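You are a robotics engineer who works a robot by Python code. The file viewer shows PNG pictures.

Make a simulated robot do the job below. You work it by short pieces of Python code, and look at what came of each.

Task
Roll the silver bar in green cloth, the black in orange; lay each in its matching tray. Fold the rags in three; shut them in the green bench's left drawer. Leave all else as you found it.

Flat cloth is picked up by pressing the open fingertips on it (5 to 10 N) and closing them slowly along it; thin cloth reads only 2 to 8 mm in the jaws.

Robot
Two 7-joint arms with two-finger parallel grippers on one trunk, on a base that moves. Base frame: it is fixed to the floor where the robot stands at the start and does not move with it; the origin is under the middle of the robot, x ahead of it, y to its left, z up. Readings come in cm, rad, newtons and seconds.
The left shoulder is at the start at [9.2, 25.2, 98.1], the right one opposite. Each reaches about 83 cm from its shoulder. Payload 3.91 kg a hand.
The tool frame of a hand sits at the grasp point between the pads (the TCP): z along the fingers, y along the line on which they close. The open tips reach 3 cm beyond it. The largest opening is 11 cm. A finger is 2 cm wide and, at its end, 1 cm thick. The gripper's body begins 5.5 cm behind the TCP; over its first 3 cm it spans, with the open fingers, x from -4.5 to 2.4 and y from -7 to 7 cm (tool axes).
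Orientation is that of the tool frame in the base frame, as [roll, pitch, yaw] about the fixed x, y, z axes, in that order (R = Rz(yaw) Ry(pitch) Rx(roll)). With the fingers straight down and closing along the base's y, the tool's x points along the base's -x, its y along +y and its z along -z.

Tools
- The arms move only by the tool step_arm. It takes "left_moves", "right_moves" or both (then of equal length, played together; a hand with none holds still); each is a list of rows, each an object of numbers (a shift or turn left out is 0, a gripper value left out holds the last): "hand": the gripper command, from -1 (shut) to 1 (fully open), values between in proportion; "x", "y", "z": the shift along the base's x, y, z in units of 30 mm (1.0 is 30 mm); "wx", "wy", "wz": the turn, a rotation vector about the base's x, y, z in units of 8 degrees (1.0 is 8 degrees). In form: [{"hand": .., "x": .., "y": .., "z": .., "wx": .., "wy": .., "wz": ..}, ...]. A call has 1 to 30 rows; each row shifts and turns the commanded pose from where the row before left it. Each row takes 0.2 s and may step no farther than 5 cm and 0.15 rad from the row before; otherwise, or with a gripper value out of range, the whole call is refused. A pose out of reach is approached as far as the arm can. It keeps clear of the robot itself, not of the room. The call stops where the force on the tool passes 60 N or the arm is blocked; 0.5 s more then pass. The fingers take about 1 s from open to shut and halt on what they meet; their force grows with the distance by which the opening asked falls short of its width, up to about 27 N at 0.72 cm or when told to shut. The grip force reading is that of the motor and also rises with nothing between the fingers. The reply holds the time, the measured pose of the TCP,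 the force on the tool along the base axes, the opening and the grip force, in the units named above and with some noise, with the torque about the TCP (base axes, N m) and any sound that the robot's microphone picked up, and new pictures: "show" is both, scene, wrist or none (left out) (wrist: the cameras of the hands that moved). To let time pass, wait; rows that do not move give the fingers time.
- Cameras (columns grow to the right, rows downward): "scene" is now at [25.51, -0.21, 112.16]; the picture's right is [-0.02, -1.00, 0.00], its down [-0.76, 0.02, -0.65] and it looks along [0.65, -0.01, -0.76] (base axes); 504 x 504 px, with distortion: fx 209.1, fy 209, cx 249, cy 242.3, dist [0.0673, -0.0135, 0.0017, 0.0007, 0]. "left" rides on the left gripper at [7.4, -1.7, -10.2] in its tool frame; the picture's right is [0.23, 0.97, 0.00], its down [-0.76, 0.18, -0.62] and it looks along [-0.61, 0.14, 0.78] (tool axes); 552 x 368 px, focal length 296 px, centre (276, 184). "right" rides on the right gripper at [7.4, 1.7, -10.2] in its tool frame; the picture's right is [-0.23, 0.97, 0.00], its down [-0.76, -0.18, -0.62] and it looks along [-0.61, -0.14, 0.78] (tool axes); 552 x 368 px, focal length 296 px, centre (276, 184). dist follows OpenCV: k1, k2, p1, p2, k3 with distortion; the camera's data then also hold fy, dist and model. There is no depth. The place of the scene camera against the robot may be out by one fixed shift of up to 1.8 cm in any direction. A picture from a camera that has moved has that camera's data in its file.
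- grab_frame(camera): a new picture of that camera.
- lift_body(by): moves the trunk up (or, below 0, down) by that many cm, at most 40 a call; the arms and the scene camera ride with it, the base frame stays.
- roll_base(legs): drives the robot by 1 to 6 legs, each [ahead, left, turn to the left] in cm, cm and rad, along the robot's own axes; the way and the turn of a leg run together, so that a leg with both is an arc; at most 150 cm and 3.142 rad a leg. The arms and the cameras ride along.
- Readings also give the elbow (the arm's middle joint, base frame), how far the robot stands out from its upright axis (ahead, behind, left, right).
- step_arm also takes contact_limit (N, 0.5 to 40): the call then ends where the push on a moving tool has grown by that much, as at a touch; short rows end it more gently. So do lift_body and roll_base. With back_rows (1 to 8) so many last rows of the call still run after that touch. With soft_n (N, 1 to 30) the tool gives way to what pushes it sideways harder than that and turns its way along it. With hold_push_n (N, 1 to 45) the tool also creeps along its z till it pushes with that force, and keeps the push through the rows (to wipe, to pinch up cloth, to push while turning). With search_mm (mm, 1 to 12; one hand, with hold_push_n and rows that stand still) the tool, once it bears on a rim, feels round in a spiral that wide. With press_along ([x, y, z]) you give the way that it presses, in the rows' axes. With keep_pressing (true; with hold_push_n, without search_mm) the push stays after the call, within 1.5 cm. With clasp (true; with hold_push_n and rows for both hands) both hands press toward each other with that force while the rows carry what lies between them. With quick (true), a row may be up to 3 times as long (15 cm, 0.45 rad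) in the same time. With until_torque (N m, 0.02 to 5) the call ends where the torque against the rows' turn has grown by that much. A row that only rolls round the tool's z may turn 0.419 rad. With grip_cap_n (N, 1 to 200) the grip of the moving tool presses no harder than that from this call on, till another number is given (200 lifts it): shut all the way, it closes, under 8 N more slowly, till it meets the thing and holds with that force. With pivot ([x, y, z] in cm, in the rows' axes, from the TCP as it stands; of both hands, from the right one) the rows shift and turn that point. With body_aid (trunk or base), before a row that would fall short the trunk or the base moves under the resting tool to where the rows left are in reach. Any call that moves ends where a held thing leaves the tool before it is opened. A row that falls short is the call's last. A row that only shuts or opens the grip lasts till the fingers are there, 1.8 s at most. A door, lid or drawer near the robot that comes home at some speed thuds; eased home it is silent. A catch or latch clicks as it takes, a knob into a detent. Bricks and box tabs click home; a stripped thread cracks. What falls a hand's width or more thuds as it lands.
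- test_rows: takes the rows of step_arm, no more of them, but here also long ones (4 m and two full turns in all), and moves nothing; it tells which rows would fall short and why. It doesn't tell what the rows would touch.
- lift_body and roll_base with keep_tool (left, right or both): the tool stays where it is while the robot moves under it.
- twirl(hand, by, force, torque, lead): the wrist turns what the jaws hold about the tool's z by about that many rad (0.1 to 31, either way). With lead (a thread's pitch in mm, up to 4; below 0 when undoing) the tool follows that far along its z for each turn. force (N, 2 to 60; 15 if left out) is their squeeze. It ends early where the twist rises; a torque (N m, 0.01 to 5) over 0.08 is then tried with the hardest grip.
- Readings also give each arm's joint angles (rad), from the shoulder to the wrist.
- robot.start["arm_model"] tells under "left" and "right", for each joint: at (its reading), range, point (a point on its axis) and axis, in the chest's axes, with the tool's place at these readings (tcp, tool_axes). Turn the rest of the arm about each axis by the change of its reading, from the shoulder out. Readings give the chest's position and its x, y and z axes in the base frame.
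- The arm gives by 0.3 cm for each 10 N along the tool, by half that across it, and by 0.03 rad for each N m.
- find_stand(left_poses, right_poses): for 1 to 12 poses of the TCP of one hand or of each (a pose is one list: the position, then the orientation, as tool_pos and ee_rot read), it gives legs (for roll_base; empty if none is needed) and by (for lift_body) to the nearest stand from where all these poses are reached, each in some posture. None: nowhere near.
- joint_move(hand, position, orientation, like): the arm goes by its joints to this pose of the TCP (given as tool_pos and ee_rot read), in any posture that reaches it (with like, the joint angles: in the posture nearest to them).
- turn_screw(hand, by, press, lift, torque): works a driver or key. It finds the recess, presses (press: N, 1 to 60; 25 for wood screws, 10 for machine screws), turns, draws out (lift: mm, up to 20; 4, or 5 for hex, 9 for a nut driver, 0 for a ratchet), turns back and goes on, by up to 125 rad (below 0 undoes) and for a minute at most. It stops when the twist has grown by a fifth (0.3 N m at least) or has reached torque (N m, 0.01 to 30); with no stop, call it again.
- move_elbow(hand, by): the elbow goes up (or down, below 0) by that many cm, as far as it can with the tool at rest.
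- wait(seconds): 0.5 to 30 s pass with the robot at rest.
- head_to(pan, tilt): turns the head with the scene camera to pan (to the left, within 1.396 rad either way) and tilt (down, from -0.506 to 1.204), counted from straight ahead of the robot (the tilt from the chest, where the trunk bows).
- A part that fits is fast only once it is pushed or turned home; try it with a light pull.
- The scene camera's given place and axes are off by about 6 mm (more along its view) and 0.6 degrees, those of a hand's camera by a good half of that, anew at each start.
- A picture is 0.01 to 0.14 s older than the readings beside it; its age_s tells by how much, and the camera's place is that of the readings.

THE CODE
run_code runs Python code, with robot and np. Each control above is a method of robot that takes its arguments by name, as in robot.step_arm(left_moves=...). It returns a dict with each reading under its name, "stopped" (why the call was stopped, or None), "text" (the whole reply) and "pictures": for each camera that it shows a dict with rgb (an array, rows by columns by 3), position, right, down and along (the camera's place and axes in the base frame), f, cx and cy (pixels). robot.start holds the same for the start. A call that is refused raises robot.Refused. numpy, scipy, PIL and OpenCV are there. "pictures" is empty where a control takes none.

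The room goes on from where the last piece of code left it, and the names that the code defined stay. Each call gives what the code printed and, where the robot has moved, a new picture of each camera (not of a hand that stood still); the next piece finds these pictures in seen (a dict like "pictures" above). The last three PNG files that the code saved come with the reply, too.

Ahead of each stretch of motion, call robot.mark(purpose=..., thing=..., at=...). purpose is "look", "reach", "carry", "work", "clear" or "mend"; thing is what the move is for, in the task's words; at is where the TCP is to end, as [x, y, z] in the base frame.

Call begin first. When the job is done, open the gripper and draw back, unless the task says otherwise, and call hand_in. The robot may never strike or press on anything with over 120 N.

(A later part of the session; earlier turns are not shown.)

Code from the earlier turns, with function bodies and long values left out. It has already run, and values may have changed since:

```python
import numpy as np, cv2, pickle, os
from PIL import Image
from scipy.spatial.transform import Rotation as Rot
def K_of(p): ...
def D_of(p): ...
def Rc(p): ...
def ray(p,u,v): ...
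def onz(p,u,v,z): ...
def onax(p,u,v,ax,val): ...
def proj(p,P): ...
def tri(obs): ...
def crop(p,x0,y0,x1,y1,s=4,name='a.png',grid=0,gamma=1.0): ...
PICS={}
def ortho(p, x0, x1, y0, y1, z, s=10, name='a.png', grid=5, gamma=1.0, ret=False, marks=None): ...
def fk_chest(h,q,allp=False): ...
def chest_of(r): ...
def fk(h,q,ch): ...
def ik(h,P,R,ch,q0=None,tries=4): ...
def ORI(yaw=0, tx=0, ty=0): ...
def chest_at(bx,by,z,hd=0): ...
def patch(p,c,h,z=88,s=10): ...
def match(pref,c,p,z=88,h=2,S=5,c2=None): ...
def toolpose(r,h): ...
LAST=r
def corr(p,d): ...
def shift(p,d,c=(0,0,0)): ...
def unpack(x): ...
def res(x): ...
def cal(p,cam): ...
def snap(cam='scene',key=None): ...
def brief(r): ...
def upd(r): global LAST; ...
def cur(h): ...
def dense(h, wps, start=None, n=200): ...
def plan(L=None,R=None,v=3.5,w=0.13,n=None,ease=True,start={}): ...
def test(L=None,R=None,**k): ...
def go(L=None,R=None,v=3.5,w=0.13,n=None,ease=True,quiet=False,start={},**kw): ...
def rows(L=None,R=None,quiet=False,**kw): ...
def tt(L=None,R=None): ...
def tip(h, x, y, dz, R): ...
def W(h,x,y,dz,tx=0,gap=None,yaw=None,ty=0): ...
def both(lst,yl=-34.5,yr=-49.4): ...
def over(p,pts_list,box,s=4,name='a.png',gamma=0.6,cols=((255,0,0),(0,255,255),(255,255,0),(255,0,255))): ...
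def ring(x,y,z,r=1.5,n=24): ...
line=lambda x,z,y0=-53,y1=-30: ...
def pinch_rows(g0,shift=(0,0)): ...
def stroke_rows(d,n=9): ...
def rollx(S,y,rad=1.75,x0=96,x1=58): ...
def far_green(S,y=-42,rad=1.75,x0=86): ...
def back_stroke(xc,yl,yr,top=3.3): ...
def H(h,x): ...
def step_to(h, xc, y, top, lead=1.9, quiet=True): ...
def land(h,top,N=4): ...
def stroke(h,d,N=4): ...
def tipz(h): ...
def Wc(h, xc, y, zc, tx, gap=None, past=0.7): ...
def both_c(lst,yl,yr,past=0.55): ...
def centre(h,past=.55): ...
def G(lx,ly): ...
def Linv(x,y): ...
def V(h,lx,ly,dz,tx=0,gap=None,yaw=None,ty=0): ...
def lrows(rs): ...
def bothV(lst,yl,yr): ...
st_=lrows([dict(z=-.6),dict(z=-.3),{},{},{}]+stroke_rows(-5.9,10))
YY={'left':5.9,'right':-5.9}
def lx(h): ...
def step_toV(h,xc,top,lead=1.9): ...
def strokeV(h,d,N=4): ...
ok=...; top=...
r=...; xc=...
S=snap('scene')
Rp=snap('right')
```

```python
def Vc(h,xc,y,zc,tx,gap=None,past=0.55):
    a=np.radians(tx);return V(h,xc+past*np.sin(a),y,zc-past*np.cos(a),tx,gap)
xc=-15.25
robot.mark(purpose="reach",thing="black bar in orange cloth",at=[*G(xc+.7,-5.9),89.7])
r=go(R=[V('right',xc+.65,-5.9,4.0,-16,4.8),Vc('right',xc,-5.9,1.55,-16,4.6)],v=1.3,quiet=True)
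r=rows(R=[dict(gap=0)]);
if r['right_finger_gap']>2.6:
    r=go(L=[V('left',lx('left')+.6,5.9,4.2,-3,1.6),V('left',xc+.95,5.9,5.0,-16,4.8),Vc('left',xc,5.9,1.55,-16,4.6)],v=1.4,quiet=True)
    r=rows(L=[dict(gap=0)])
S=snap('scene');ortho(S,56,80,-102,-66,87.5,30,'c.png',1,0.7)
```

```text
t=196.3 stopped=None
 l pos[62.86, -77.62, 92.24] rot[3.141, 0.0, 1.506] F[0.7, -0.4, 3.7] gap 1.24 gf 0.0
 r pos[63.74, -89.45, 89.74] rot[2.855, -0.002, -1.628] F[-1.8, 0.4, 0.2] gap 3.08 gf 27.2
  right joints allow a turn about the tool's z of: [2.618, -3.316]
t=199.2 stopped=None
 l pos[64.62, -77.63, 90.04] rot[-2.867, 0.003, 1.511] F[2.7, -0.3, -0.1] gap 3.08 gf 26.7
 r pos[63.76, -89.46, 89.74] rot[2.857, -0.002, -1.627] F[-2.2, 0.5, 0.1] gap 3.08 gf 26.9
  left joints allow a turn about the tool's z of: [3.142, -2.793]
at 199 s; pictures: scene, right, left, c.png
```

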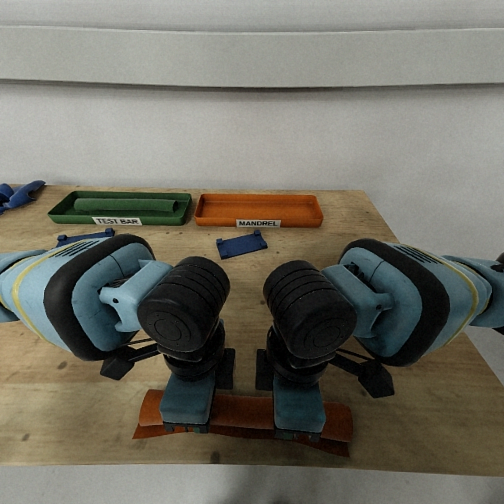

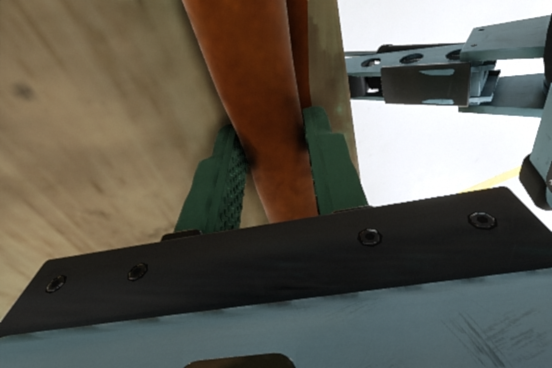

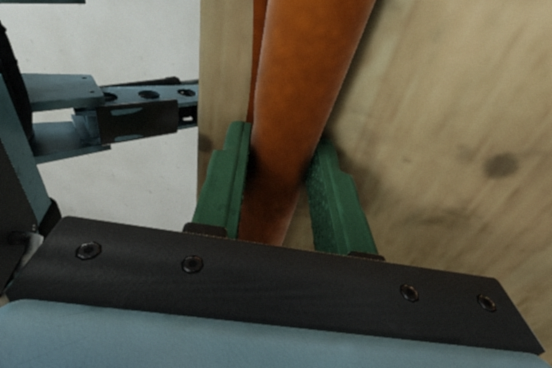

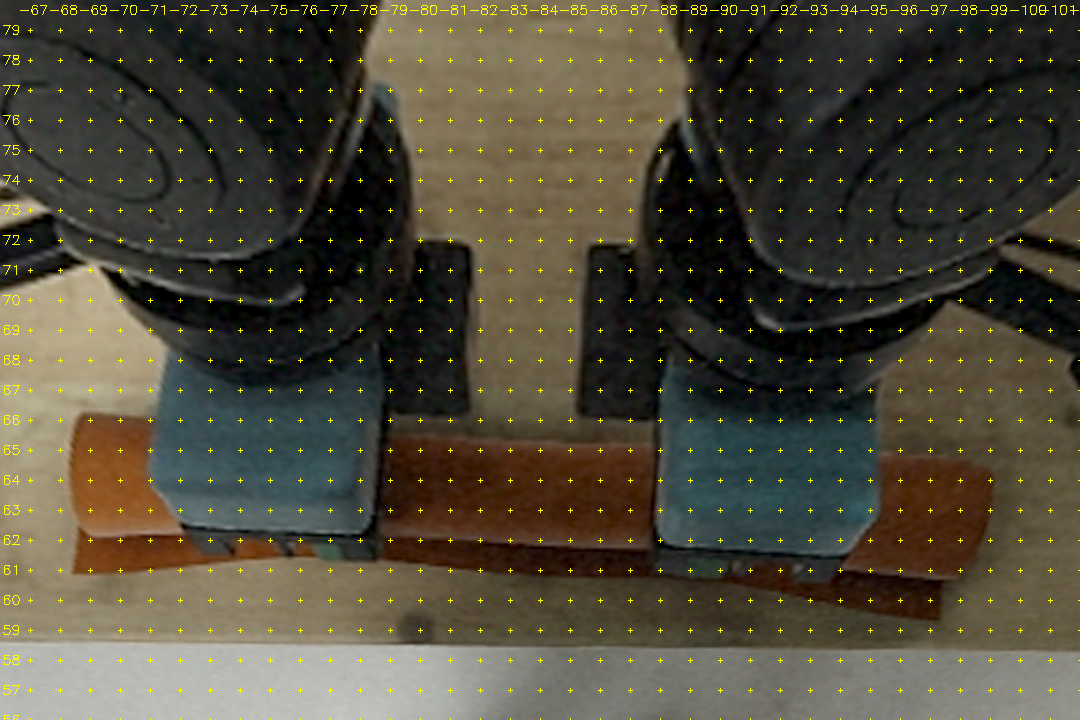

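```python
def rigid(lst):
    # lst: (x, y, height over the cloth level, added yaw, added lean) of the roll's middle
    Cc=(centre('left')+centre('right'))/2;ax=centre('left')-centre('right');ax[2]=0;ax/=np.linalg.norm(ax);o={}
    for h in('left','right'):
        P,R=cur(h);o['L' if h=='left' else 'R']=w_=[]
        for x,y,z,dy,dt in lst:
            T=(Rot.from_rotvec([0,0,np.radians(dy)])*Rot.from_rotvec(-ax*np.radians(dt))).as_matrix()
            w_.append((np.array([x,y,86.075+z])+T@(P-Cc),T@R,None))
    return o
robot.mark(purpose="carry",thing="black bar in orange cloth",at=[115,-92.6,90.2])
B=rigid([(64.6,-83.6,4.8,.2,2),(74,-83.6,9.3,1.5,9),(92,-83.6,10.3,3.5,21)])
if 'every row' in tt(**B):
    r=go(**B,v=3)
    r=upd(robot.roll_base(legs=[[6.5,-3,-0.007]]));brief(r);print(r['robot x, y, heading'],centre('left'),centre('right'))
    S=snap('scene');ortho(S,90,128,-112,-60,86.2,25,'c.png',2,0.7)
```

```text
7 rows: every row is in reach
t=202.3 stopped=None
 l pos[91.77, -77.89, 98.89] rot[3.054, 0.012, 1.566] F[2.3, -4.2, -3.4] gap 3.08 gf 27.3
 r pos[91.84, -89.41, 98.56] rot[-3.056, -0.002, -1.562] F[-2.1, 4.4, -4.1] gap 3.08 gf 27.0
  left joints allow a turn about the tool's z of: [2.618, -3.491]
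  right joints allow a turn about the tool's z of: [3.491, -2.618]
t=205.6 stopped=None
 l pos[98.29, -81.39, 98.93] rot[3.053, 0.012, 1.559] F[2.2, -4.4, -3.3] gap 3.08 gf 27.5
 r pos[98.28, -92.93, 98.61] rot[-3.056, -0.002, -1.569] F[-2.2, 4.7, -4.0] gap 3.08 gf 27.5
[43.63, -87.38, -0.004] [ 98.51 -81.42  96.49] [ 98.49 -92.93  96.17]
at 206 s; pictures: scene, right, left, c.png
```

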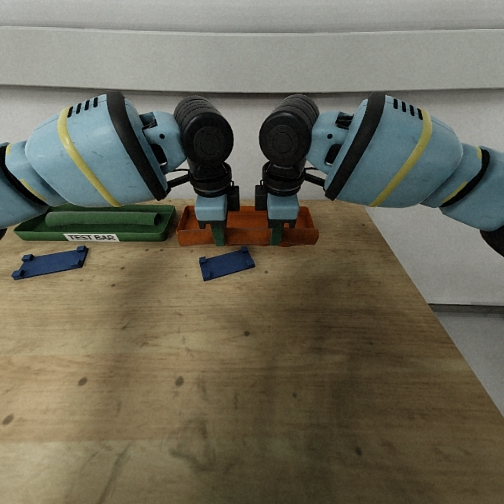

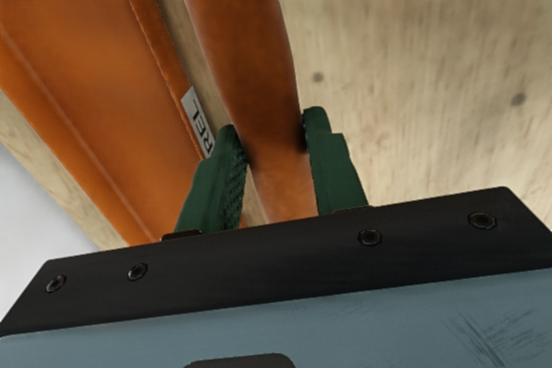

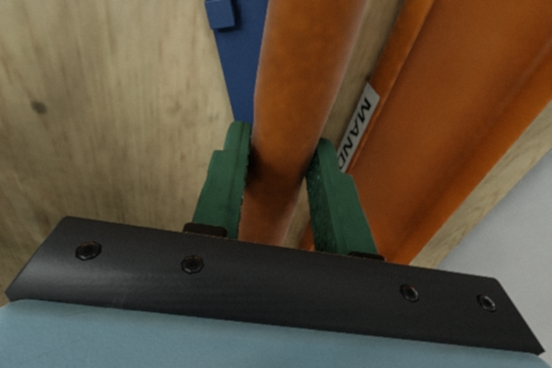

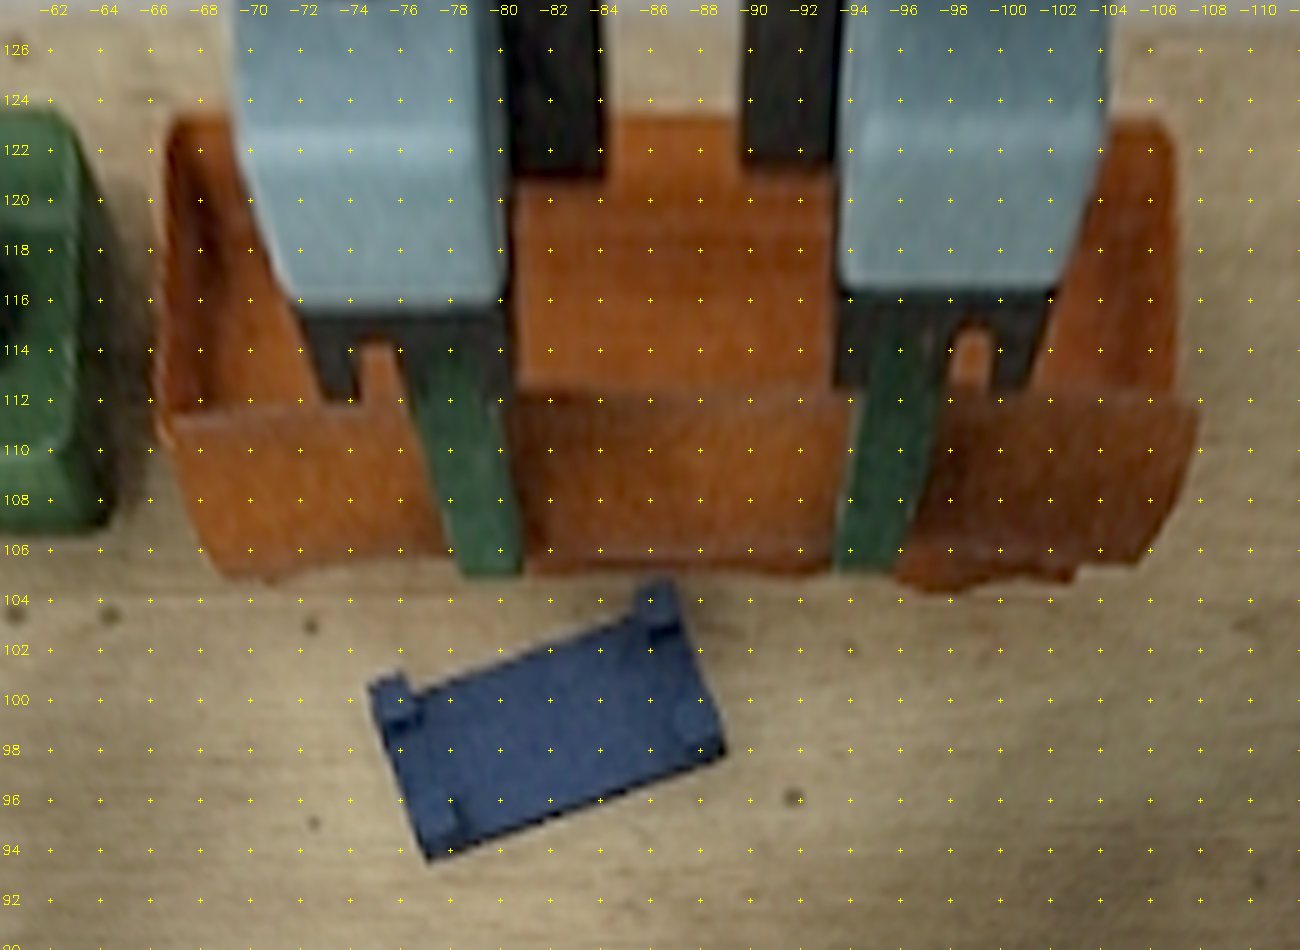

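```python
B=rigid([(109,-86.8,9.6,0,8),(111.2,-86.7,6.0,0,10),(113.6,-86.7,3.7,0,10),(115.2,-86.7,2.5,0,10)])
if 'every row' in tt(**B):
    r=go(**B,v=2,quiet=True)
    dn=[dict(z=-.2,x=.08)]*7
    r=rows(L=dn,R=dn,contact_limit=3)
    S=snap('scene');ortho(S,100,128,-112,-60,86.4,25,'c.png',2,0.7)
```

```text
5 rows: every row is in reach
t=213.8 stopped=stopped in row 4 (left hand): the force on the tool changed by as much as was asked; the commanded pose now lies on the row's line, as far along as the tool got
 l pos[114.73, -81.04, 90.62] rot[2.881, 0.012, 1.557] F[0.2, -2.7, -2.2] gap 3.08 gf 26.6
 r pos[114.78, -92.34, 90.41] rot[-2.88, 0.002, -1.567] F[0.5, 2.2, -2.5] gap 3.08 gf 26.7
  left joints allow a turn about the tool's z of: [2.094, -4.014]
  right joints allow a turn about the tool's z of: [4.014, -2.094]
at 214 s; pictures: scene, right, left, c.png
```

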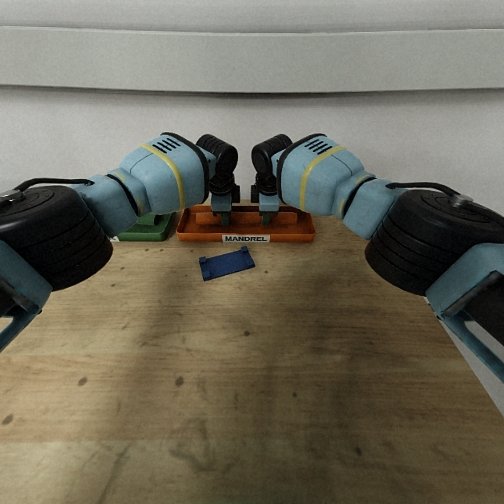

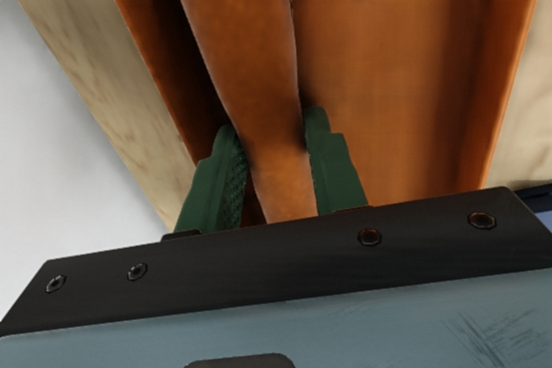

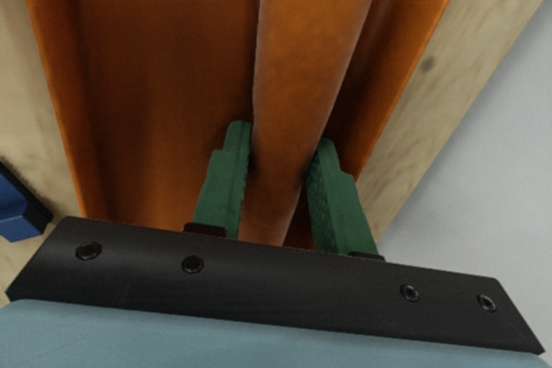

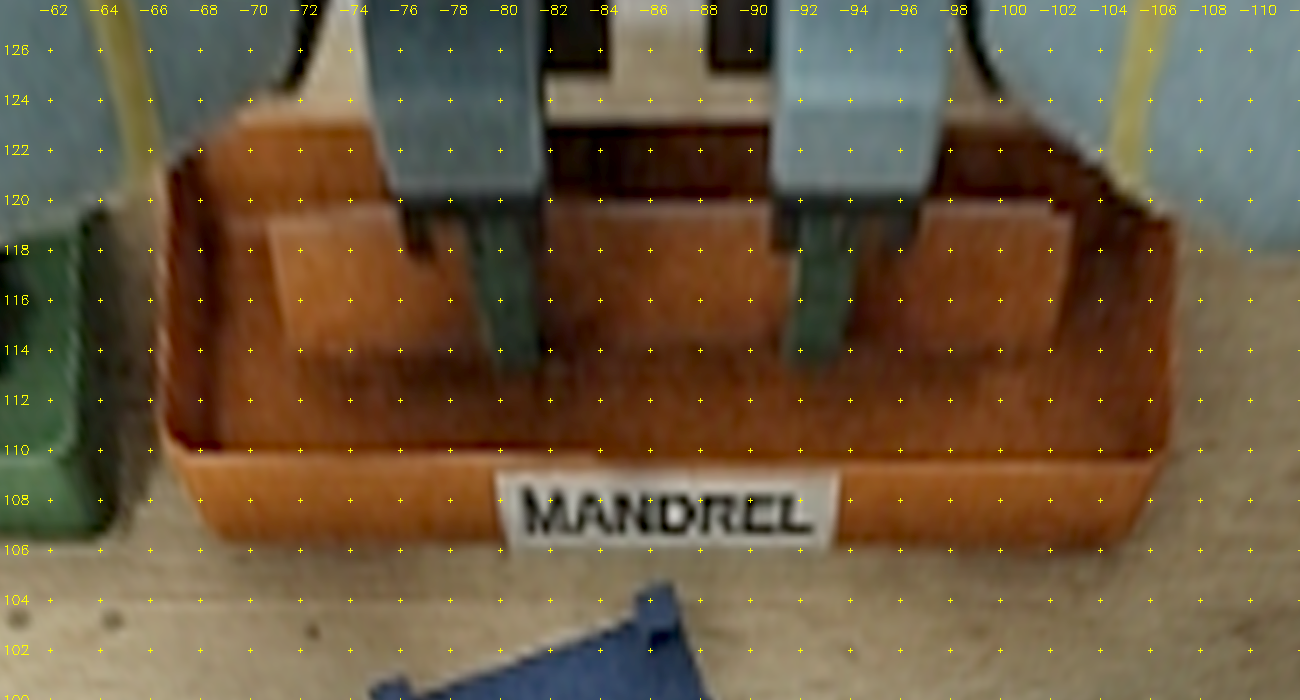

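```python
robot.mark(purpose="clear",thing="black bar in orange cloth",at=[95,-99,101])
op=[dict(z=-.13),{},dict(gap=3.55),{},dict(gap=4.4),{},{}]
r=rows(L=op,R=op)
Lp=snap('left');Rp=snap('right')
crop(Lp,160,0,440,250,3,'a.png',20,0.6);crop(Rp,130,0,410,250,3,'b.png',20,0.6)
```

```text
t=215.8 stopped=None
 l pos[114.77, -80.91, 90.43] rot[2.882, 0.009, 1.559] F[-0.2, -0.5, -0.3] gap 4.37 gf 0.0
 r pos[114.81, -92.45, 90.24] rot[-2.88, -0.005, -1.566] F[0.4, 0.5, -0.4] gap 4.40 gf 0.2
  left joints allow a turn about the tool's z of: [2.094, -4.014]
  right joints allow a turn about the tool's z of: [4.014, -2.094]
at 216 s; pictures: scene, right, left, a.png, b.png
```

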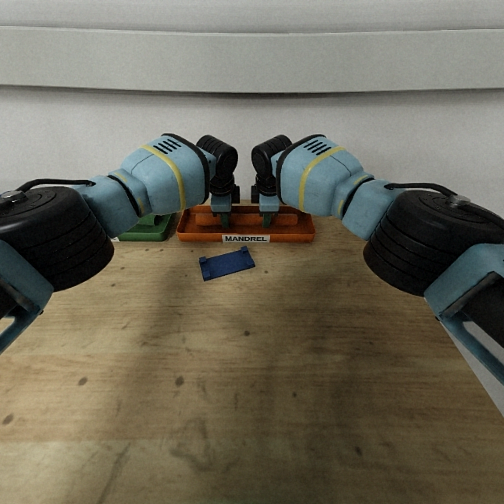

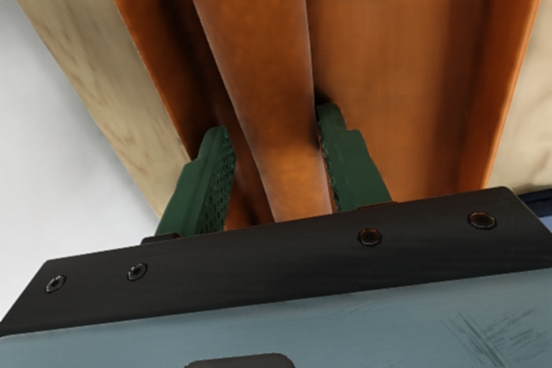

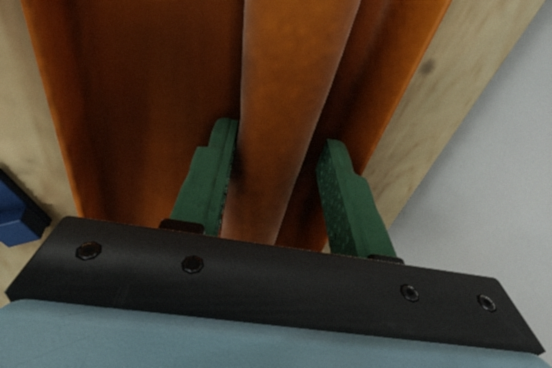

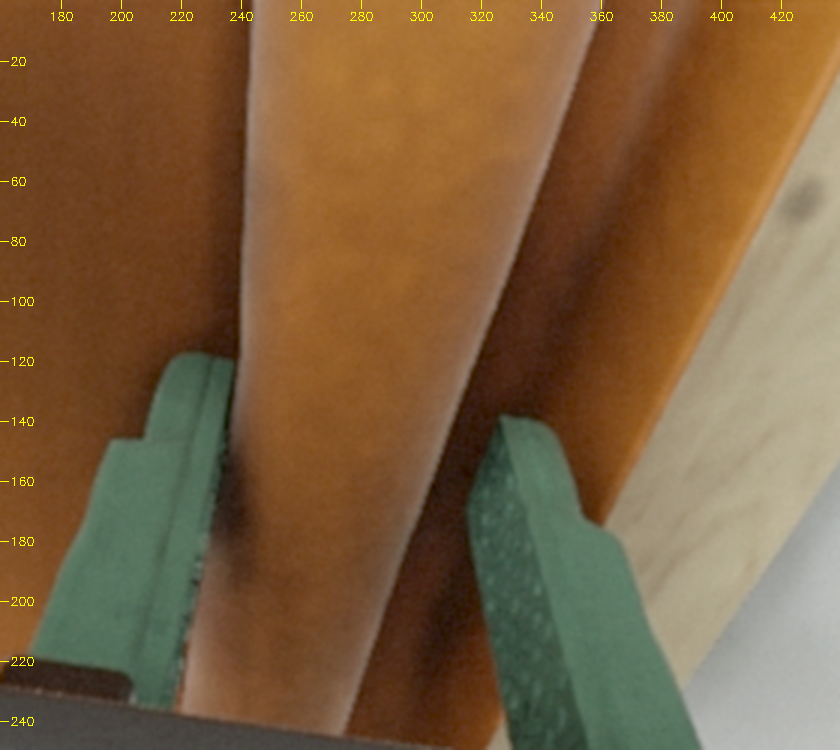

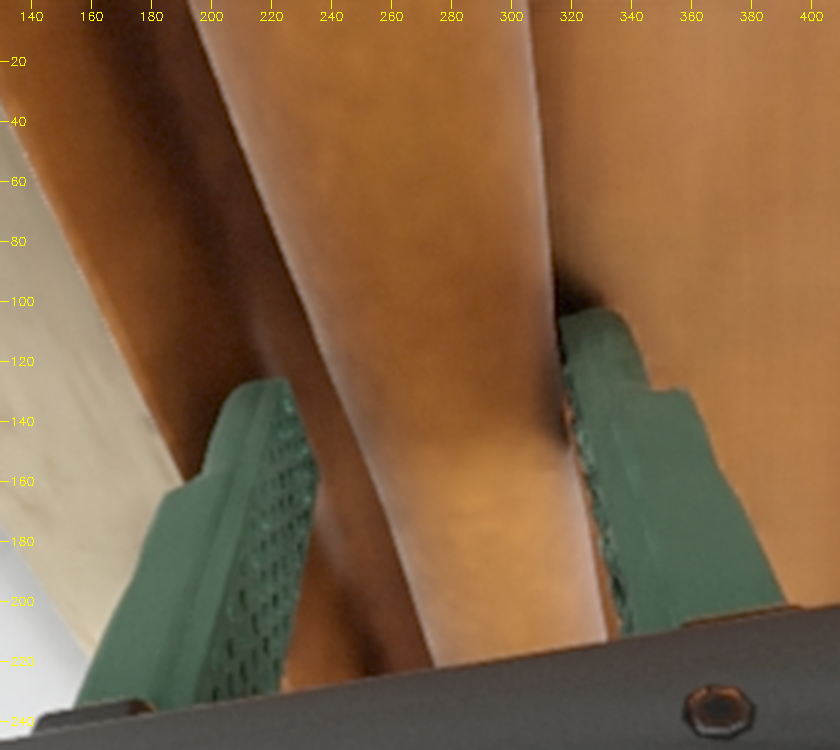

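```python
e=[dict(x=-.25,z=.08),dict(x=-.25,z=.15),dict(x=-.25,z=.7)]
r=rows(L=e,R=e,quiet=True)
r=go(L=[W('left',112.8,-80.8,7,15),W('left',97,-75,13,3,2.6)],R=[W('right',112.8,-92.6,7,15),W('right',97,-99.5,13,3,2.6)],v=3)
S=snap('scene');ortho(S,100,128,-112,-20,86.4,17,'c.png',5,0.7)
Lp=snap('left');Rp=snap('right')
Image.fromarray(np.hstack([np.array(Image.fromarray(x).resize((840,960),Image.LANCZOS)) for x in (Lp['rgb'][0:240,320:530],Rp['rgb'][0:240,10:220])])).save('b.png')
robot.mark(purpose="look",thing="rags",at=list(cur('right')[0]))
r=upd(robot.head_to(pan=-1.39,tilt=0.3));p=PICS['s13']=cal(r['pictures']['scene'],'scene')
crop(p,200,150,504,400,5,'a.png',20)
```

```text
t=219.4 stopped=None
 l pos[96.81, -75.03, 102.37] rot[3.086, -0.001, 1.569] F[0.3, 0.1, 0.1] gap 2.67 gf 0.1
 r pos[96.89, -99.5, 101.87] rot[-3.089, 0.002, -1.578] F[0.5, 0.3, -0.5] gap 2.67 gf 0.1
  left joints allow a turn about the tool's z of: [2.443, -3.316]
  right joints allow a turn about the tool's z of: [3.316, -2.443]
at 221 s; pictures: scene, right, left, c.png, b.png, a.png
```

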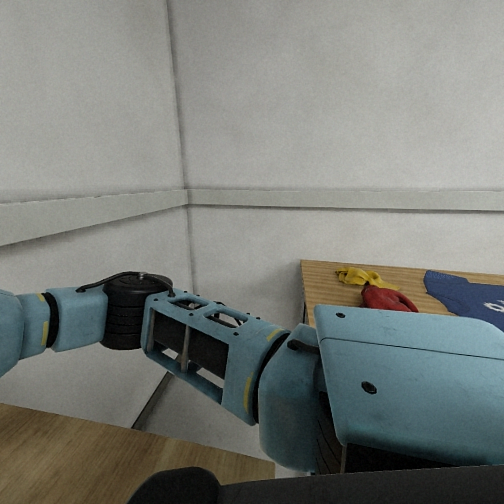

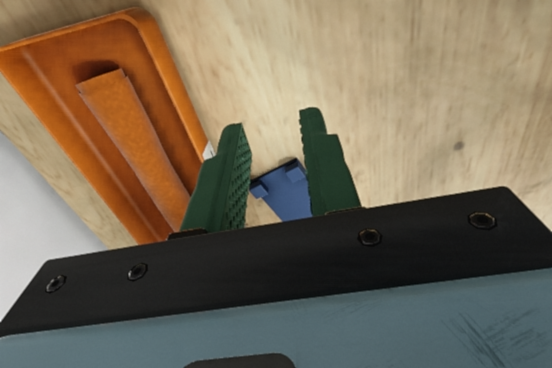

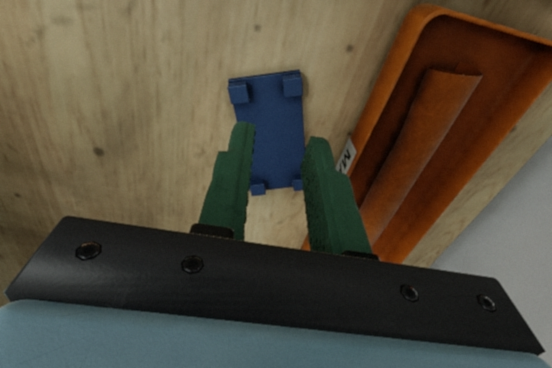

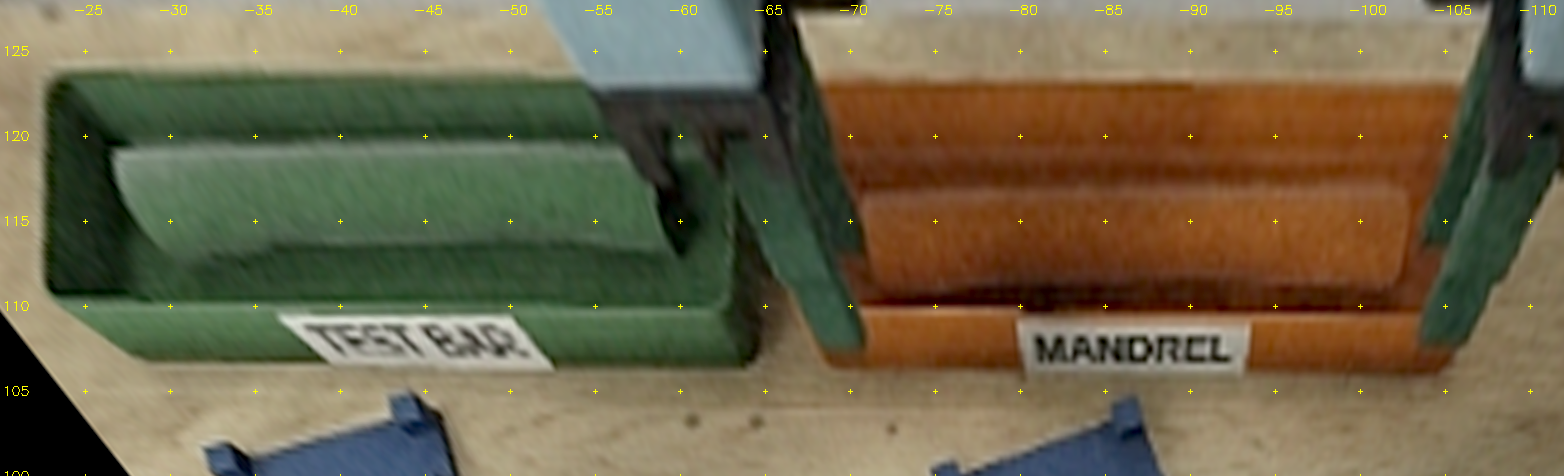

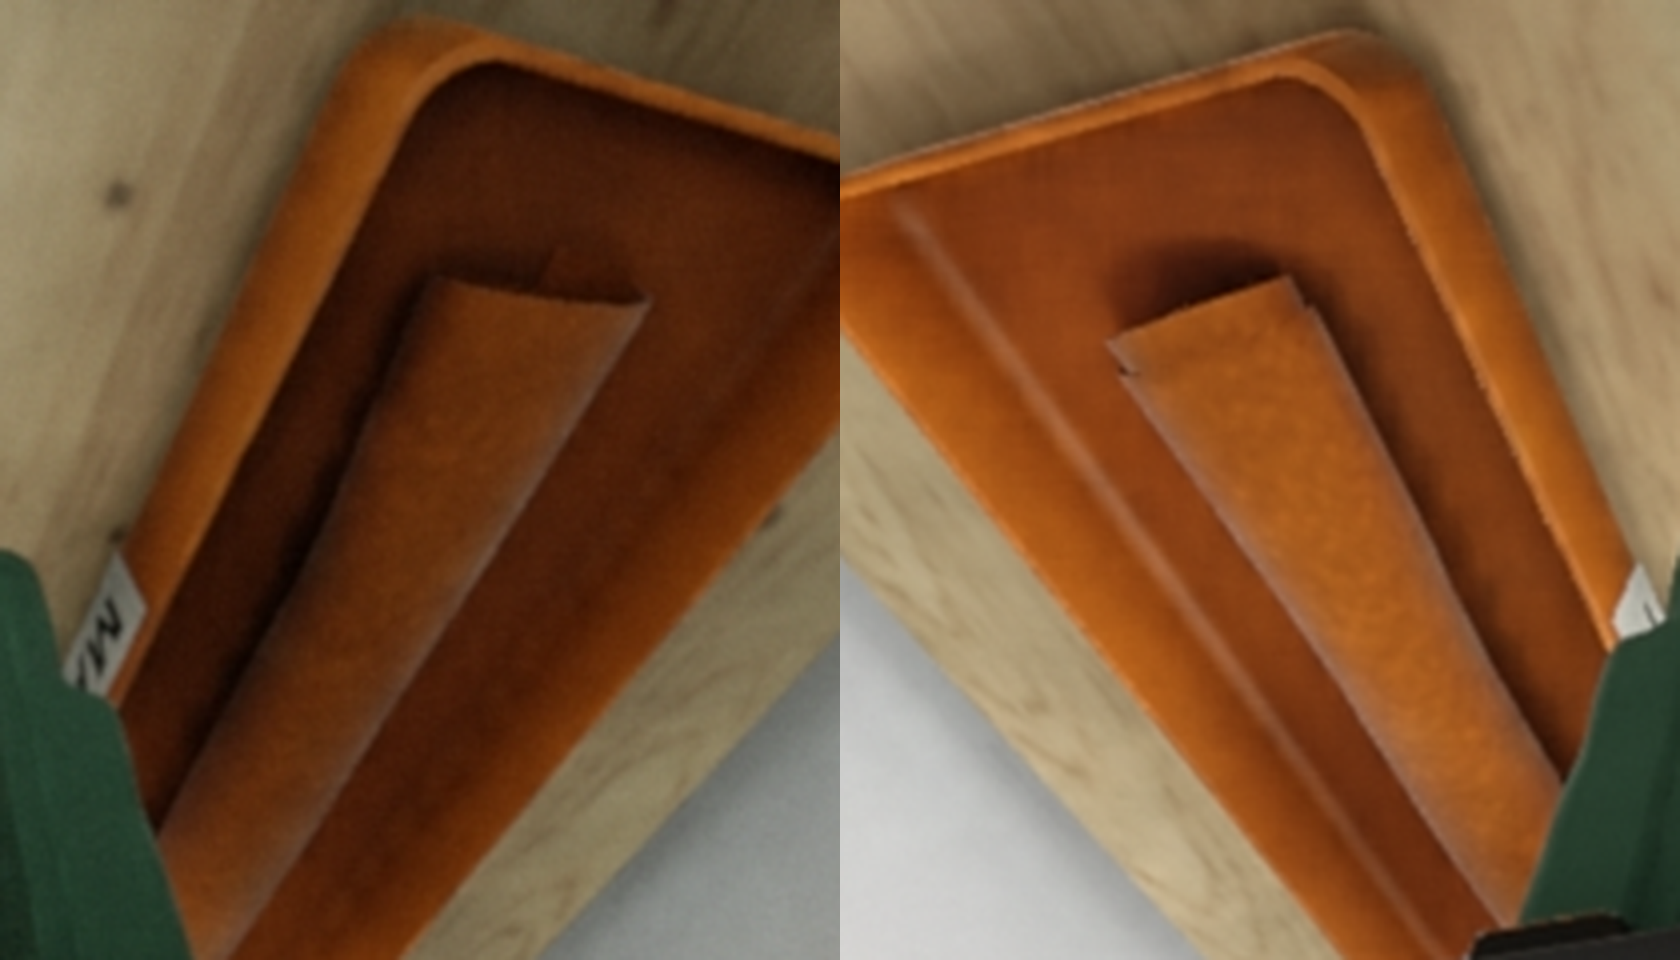

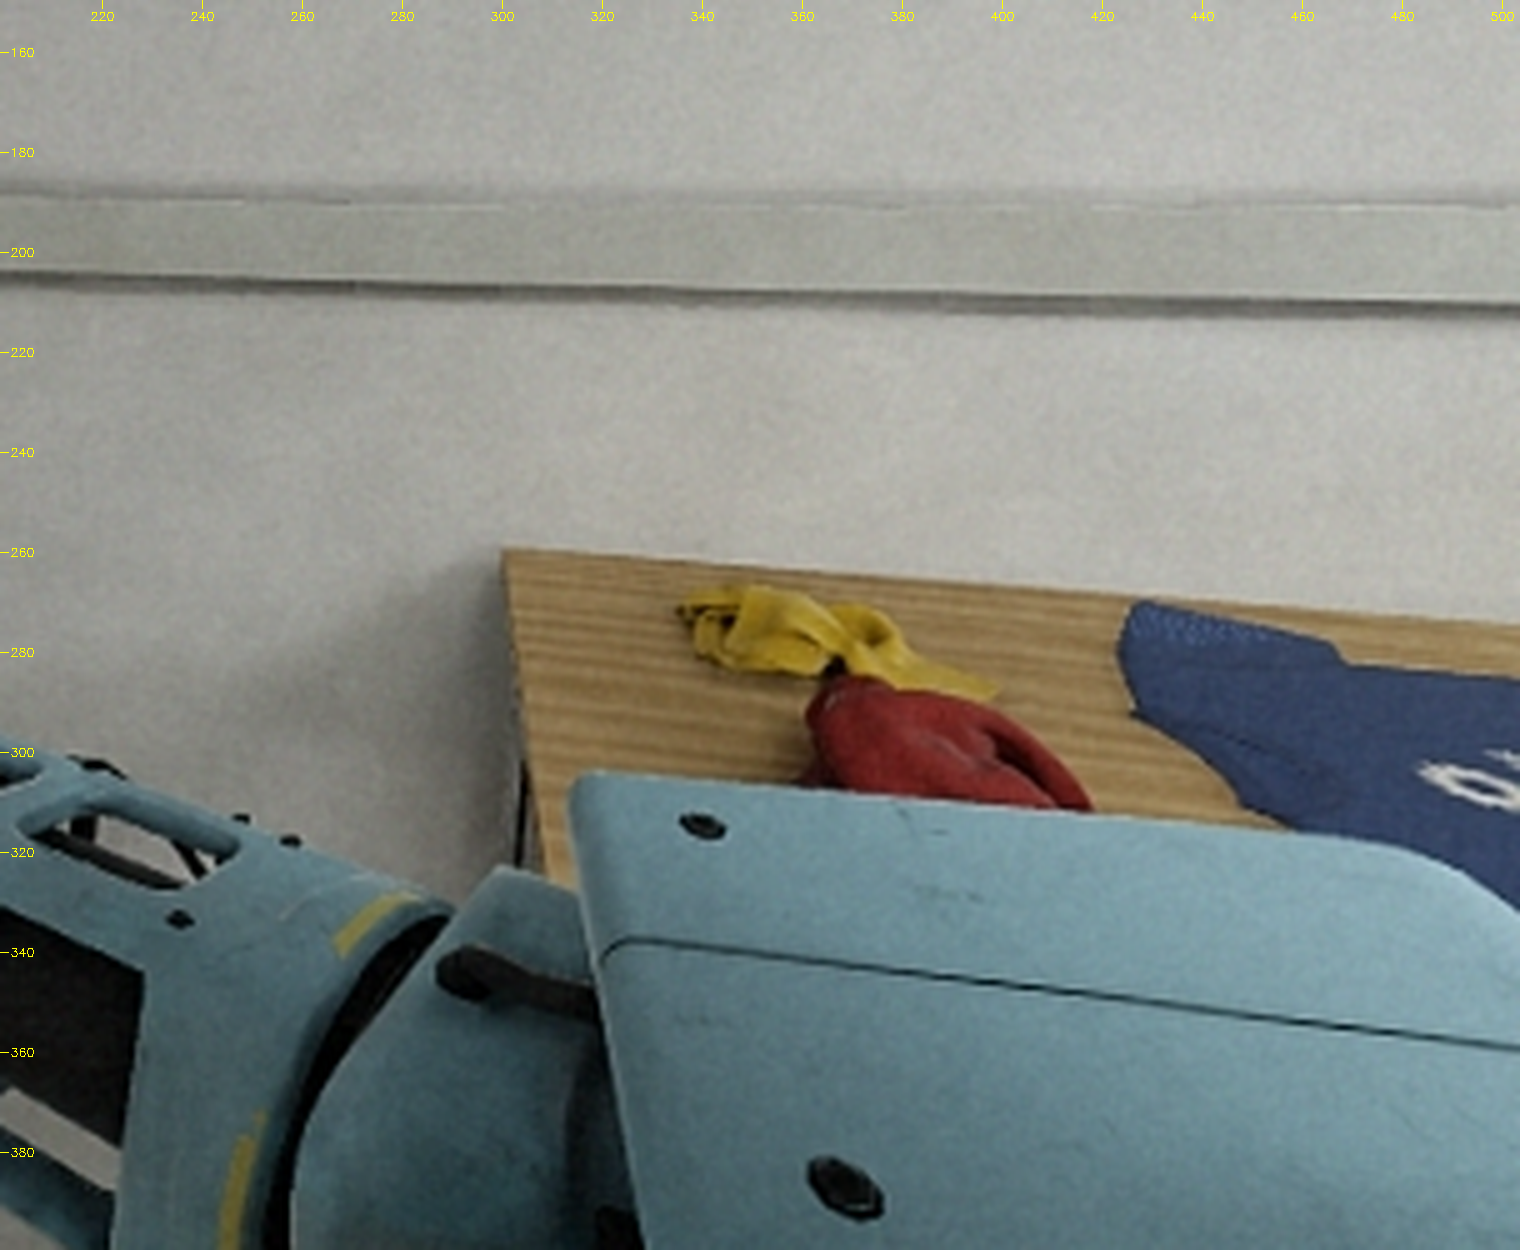

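```python
s3=cal(PICS['s3'],'scene');s13=PICS['s13'];s2=cal(PICS['s2'],'scene')
print('table far corner',tri([(s3,251.5,203.5),(s13,300,259.3)]))
print('yellow tip',tri([(s3,292,213.3),(s13,399.5,288.5)]))
print('sleeve',tri([(s3,319,207),(s13,427,270)]))
zt=tri([(s3,251.5,203.5),(s13,300,259.3)])[0][2]
for n,uv in dict(nearleft=(233,230),nearright=(503,250),redL=(260,220),redR=(286,222),shirtneck=(305,217),hem1=(406,234),hem2=(382,214)).items():print(n,onz(s3,*uv,zt))
for n,uv in dict(yl=(335,272),yr=(399,288),yn=(350,285)).items():print(n,onz(s13,*uv,zt+1))
crop(s13,320,255,430,315,14,'a.png',10)
crop(s2,360,180,504,260,10,'b.png',10)
```

```text
table far corner (array([  46.63, -241.55,   79.19]), [array([ 0.1, -0.2]), array([-0.1,  0.3])])
yellow tip (array([   1.98, -205.72,   81.47]), [array([ 0.1, -0.2]), array([-0.2,  0.3])])
sleeve (array([ -25.59, -235.87,   80.5 ]), [array([ 0.1, -0.2]), array([-0.1,  0.3])])
nearleft [  47.43 -159.78   79.19]
nearright [-123.61 -159.49   79.19]
redL [  29.74 -187.29   79.19]
redR [   6.95 -186.41   79.19]
shirtneck [  -9.87 -203.35   79.19]
hem1 [ -79.55 -176.26   79.19]
hem2 [ -80.73 -225.25   79.19]
yl [  27.53 -222.54   80.19]
yr [   0.36 -209.23   80.19]
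yn [  23.32 -207.32   80.19]
at 221 s; pictures: a.png, b.png
```

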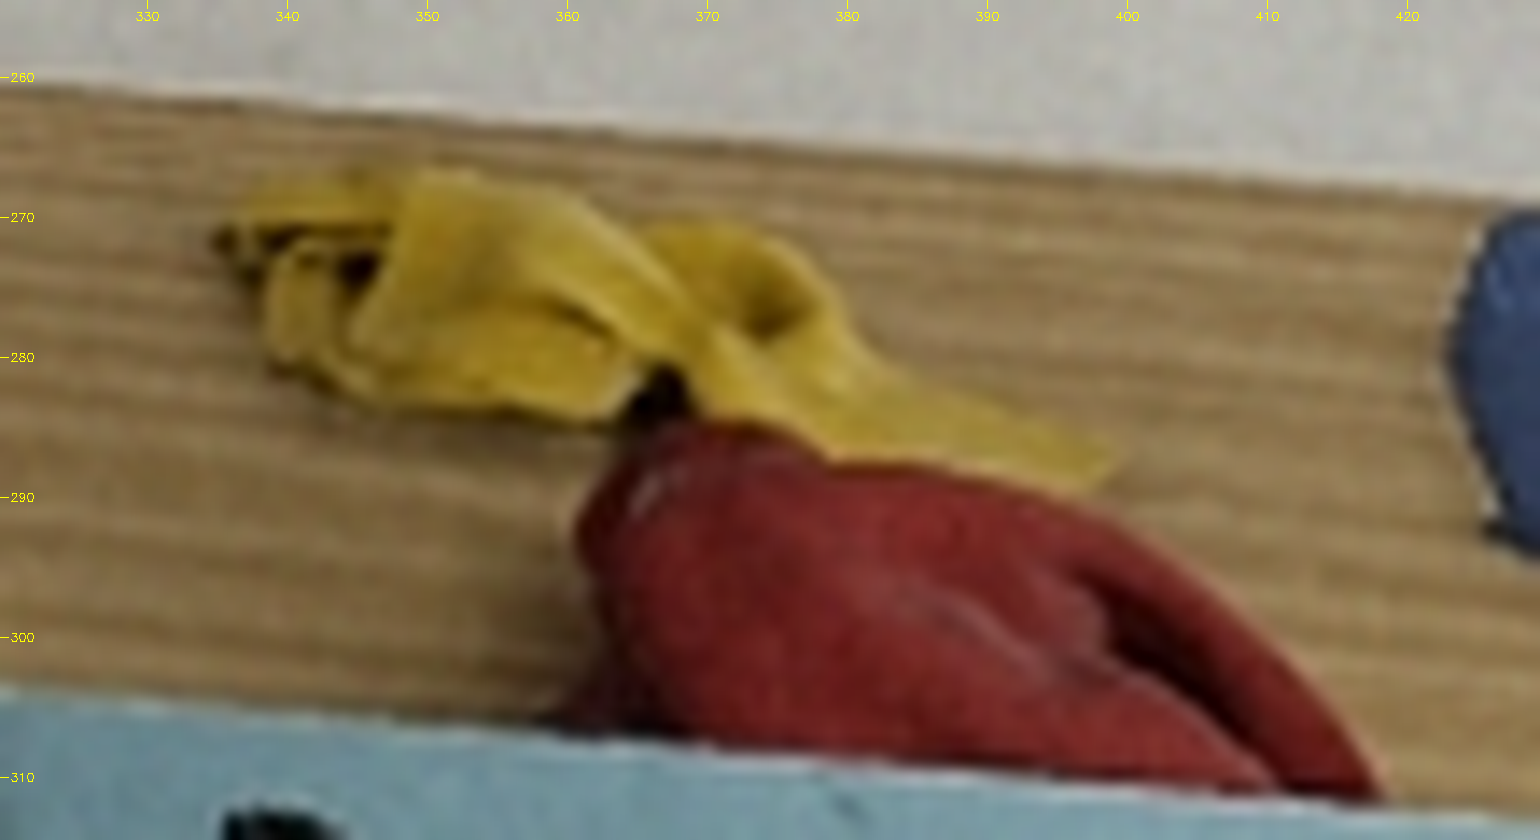

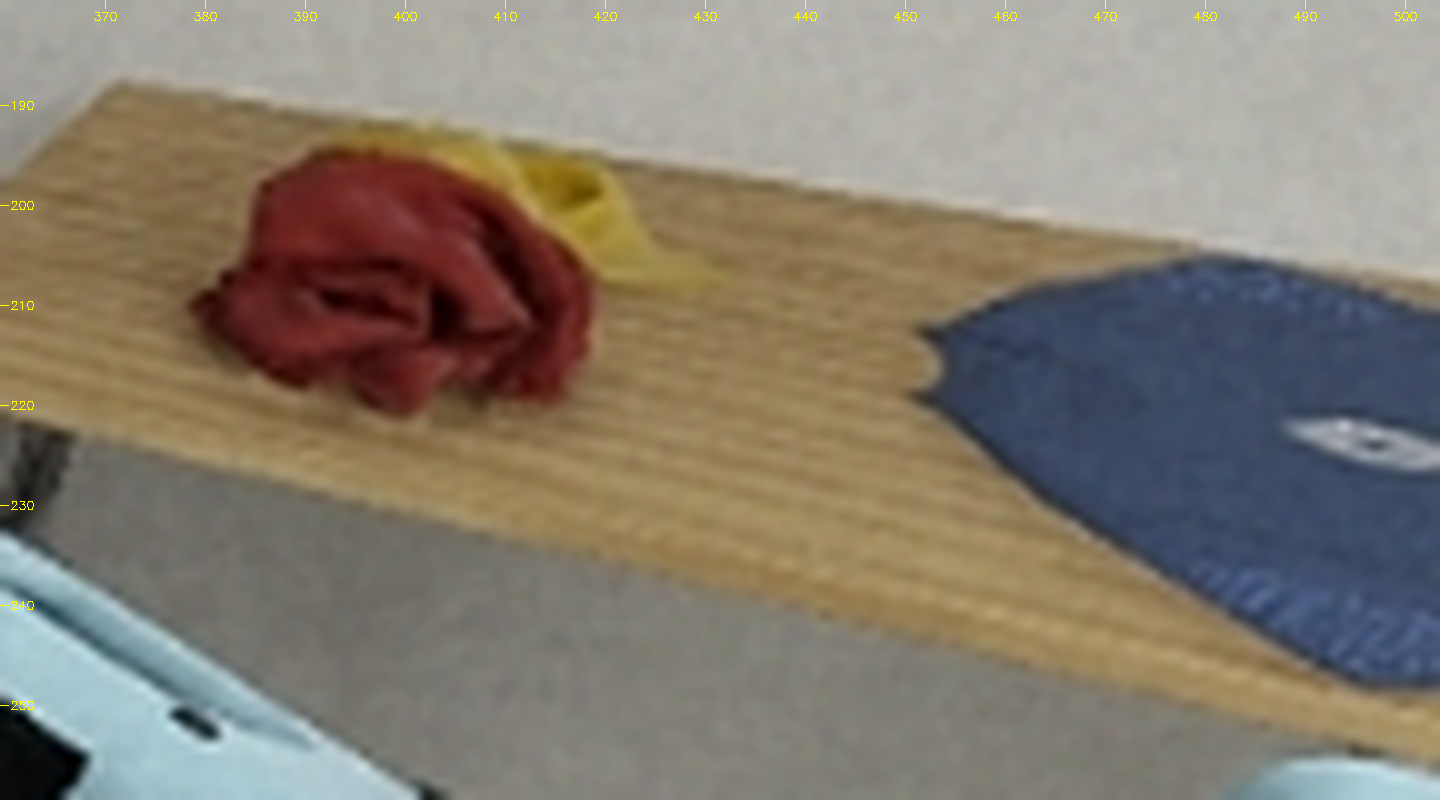

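```python
print('shirt top',onax(s3,270,207,1,-190),onax(s13,380,288,1,-190))
def pose2(): return np.array(LAST['robot x, y, heading'])
def leg_to(x,y,hd=None,frm=None):
    p=pose2() if frm is None else frm;c,s_=np.cos(p[2]),np.sin(p[2]);d=np.array([x,y])-p[:2]
    return [float(c*d[0]+s_*d[1]),float(-s_*d[0]+c*d[1]),0. if hd is None else float(hd-p[2])]
robot.mark(purpose="reach",thing="yellow rag",at=[2,-186,102])
r=upd(robot.roll_base(legs=[[-21,-8,0],[0,0,-1.567]]));brief(r);print(r['robot x, y, heading'])
p=PICS['s14']=cal(r['pictures']['scene'],'scene')
crop(p,0,0,504,504,2,'a.png',0)
```

```text
shirt top [  21.68 -190.     90.7 ] [  17.28 -190.     88.7 ]
t=226.8 stopped=None
 l pos[36.13, -147.84, 102.32] rot[3.087, -0.002, 0.012] F[0.0, 0.1, -0.5] gap 2.67 gf 0.1
 r pos[11.71, -148.2, 101.84] rot[-3.091, 0.002, -3.135] F[0.4, -0.4, -0.3] gap 2.67 gf 0.1
[22.77, -95.1, -1.563]
at 227 s; pictures: scene, right, left, a.png
```

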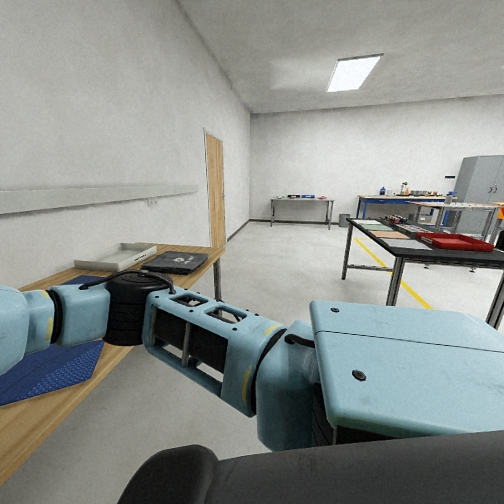

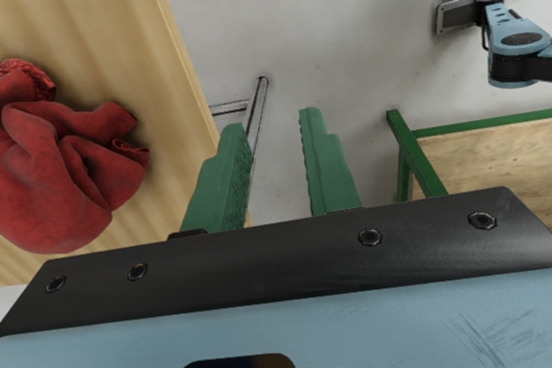

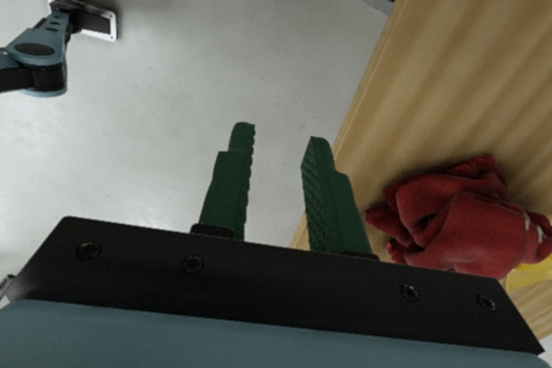

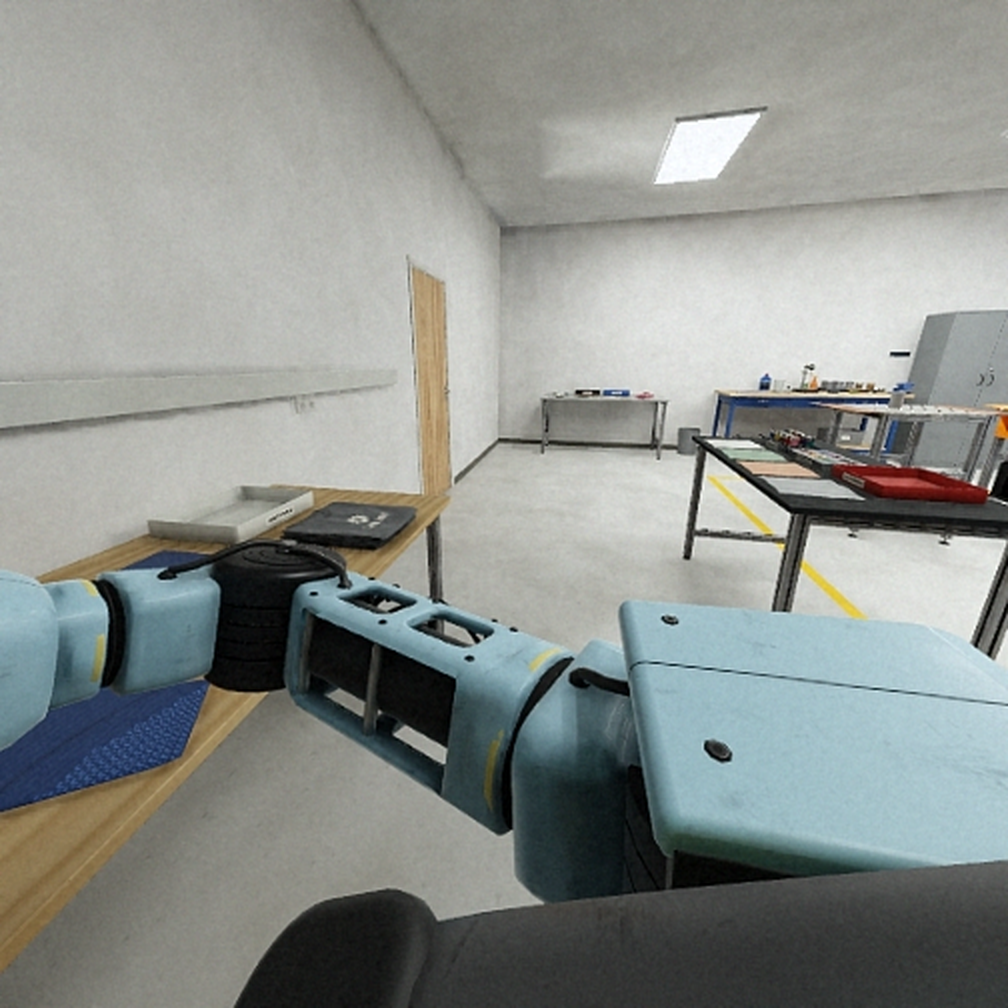

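```python
crop(p,260,165,504,285,7,'a.png',20,0.8)
r=upd(robot.head_to(pan=0,tilt=0.8))
r=upd(robot.roll_base(legs=[leg_to(14,-136,-np.pi/2)]));brief(r);print(r['robot x, y, heading'])
S=snap('scene','s15');Lp=snap('left');Rp=snap('right')
crop(S,170,200,340,330,8,'b.png',10,0.8)
```

```text
t=231.7 stopped=None
 l pos[27.68, -189.01, 102.3] rot[3.087, -0.002, 0.012] F[0.1, -0.1, -0.5] gap 2.67 gf 0.0
 r pos[3.29, -189.42, 101.81] rot[-3.091, 0.002, -3.135] F[0.1, -0.5, -0.5] gap 2.67 gf 0.0
[14.5, -136.05, -1.557]
at 232 s; pictures: scene, right, left, a.png, b.png
```

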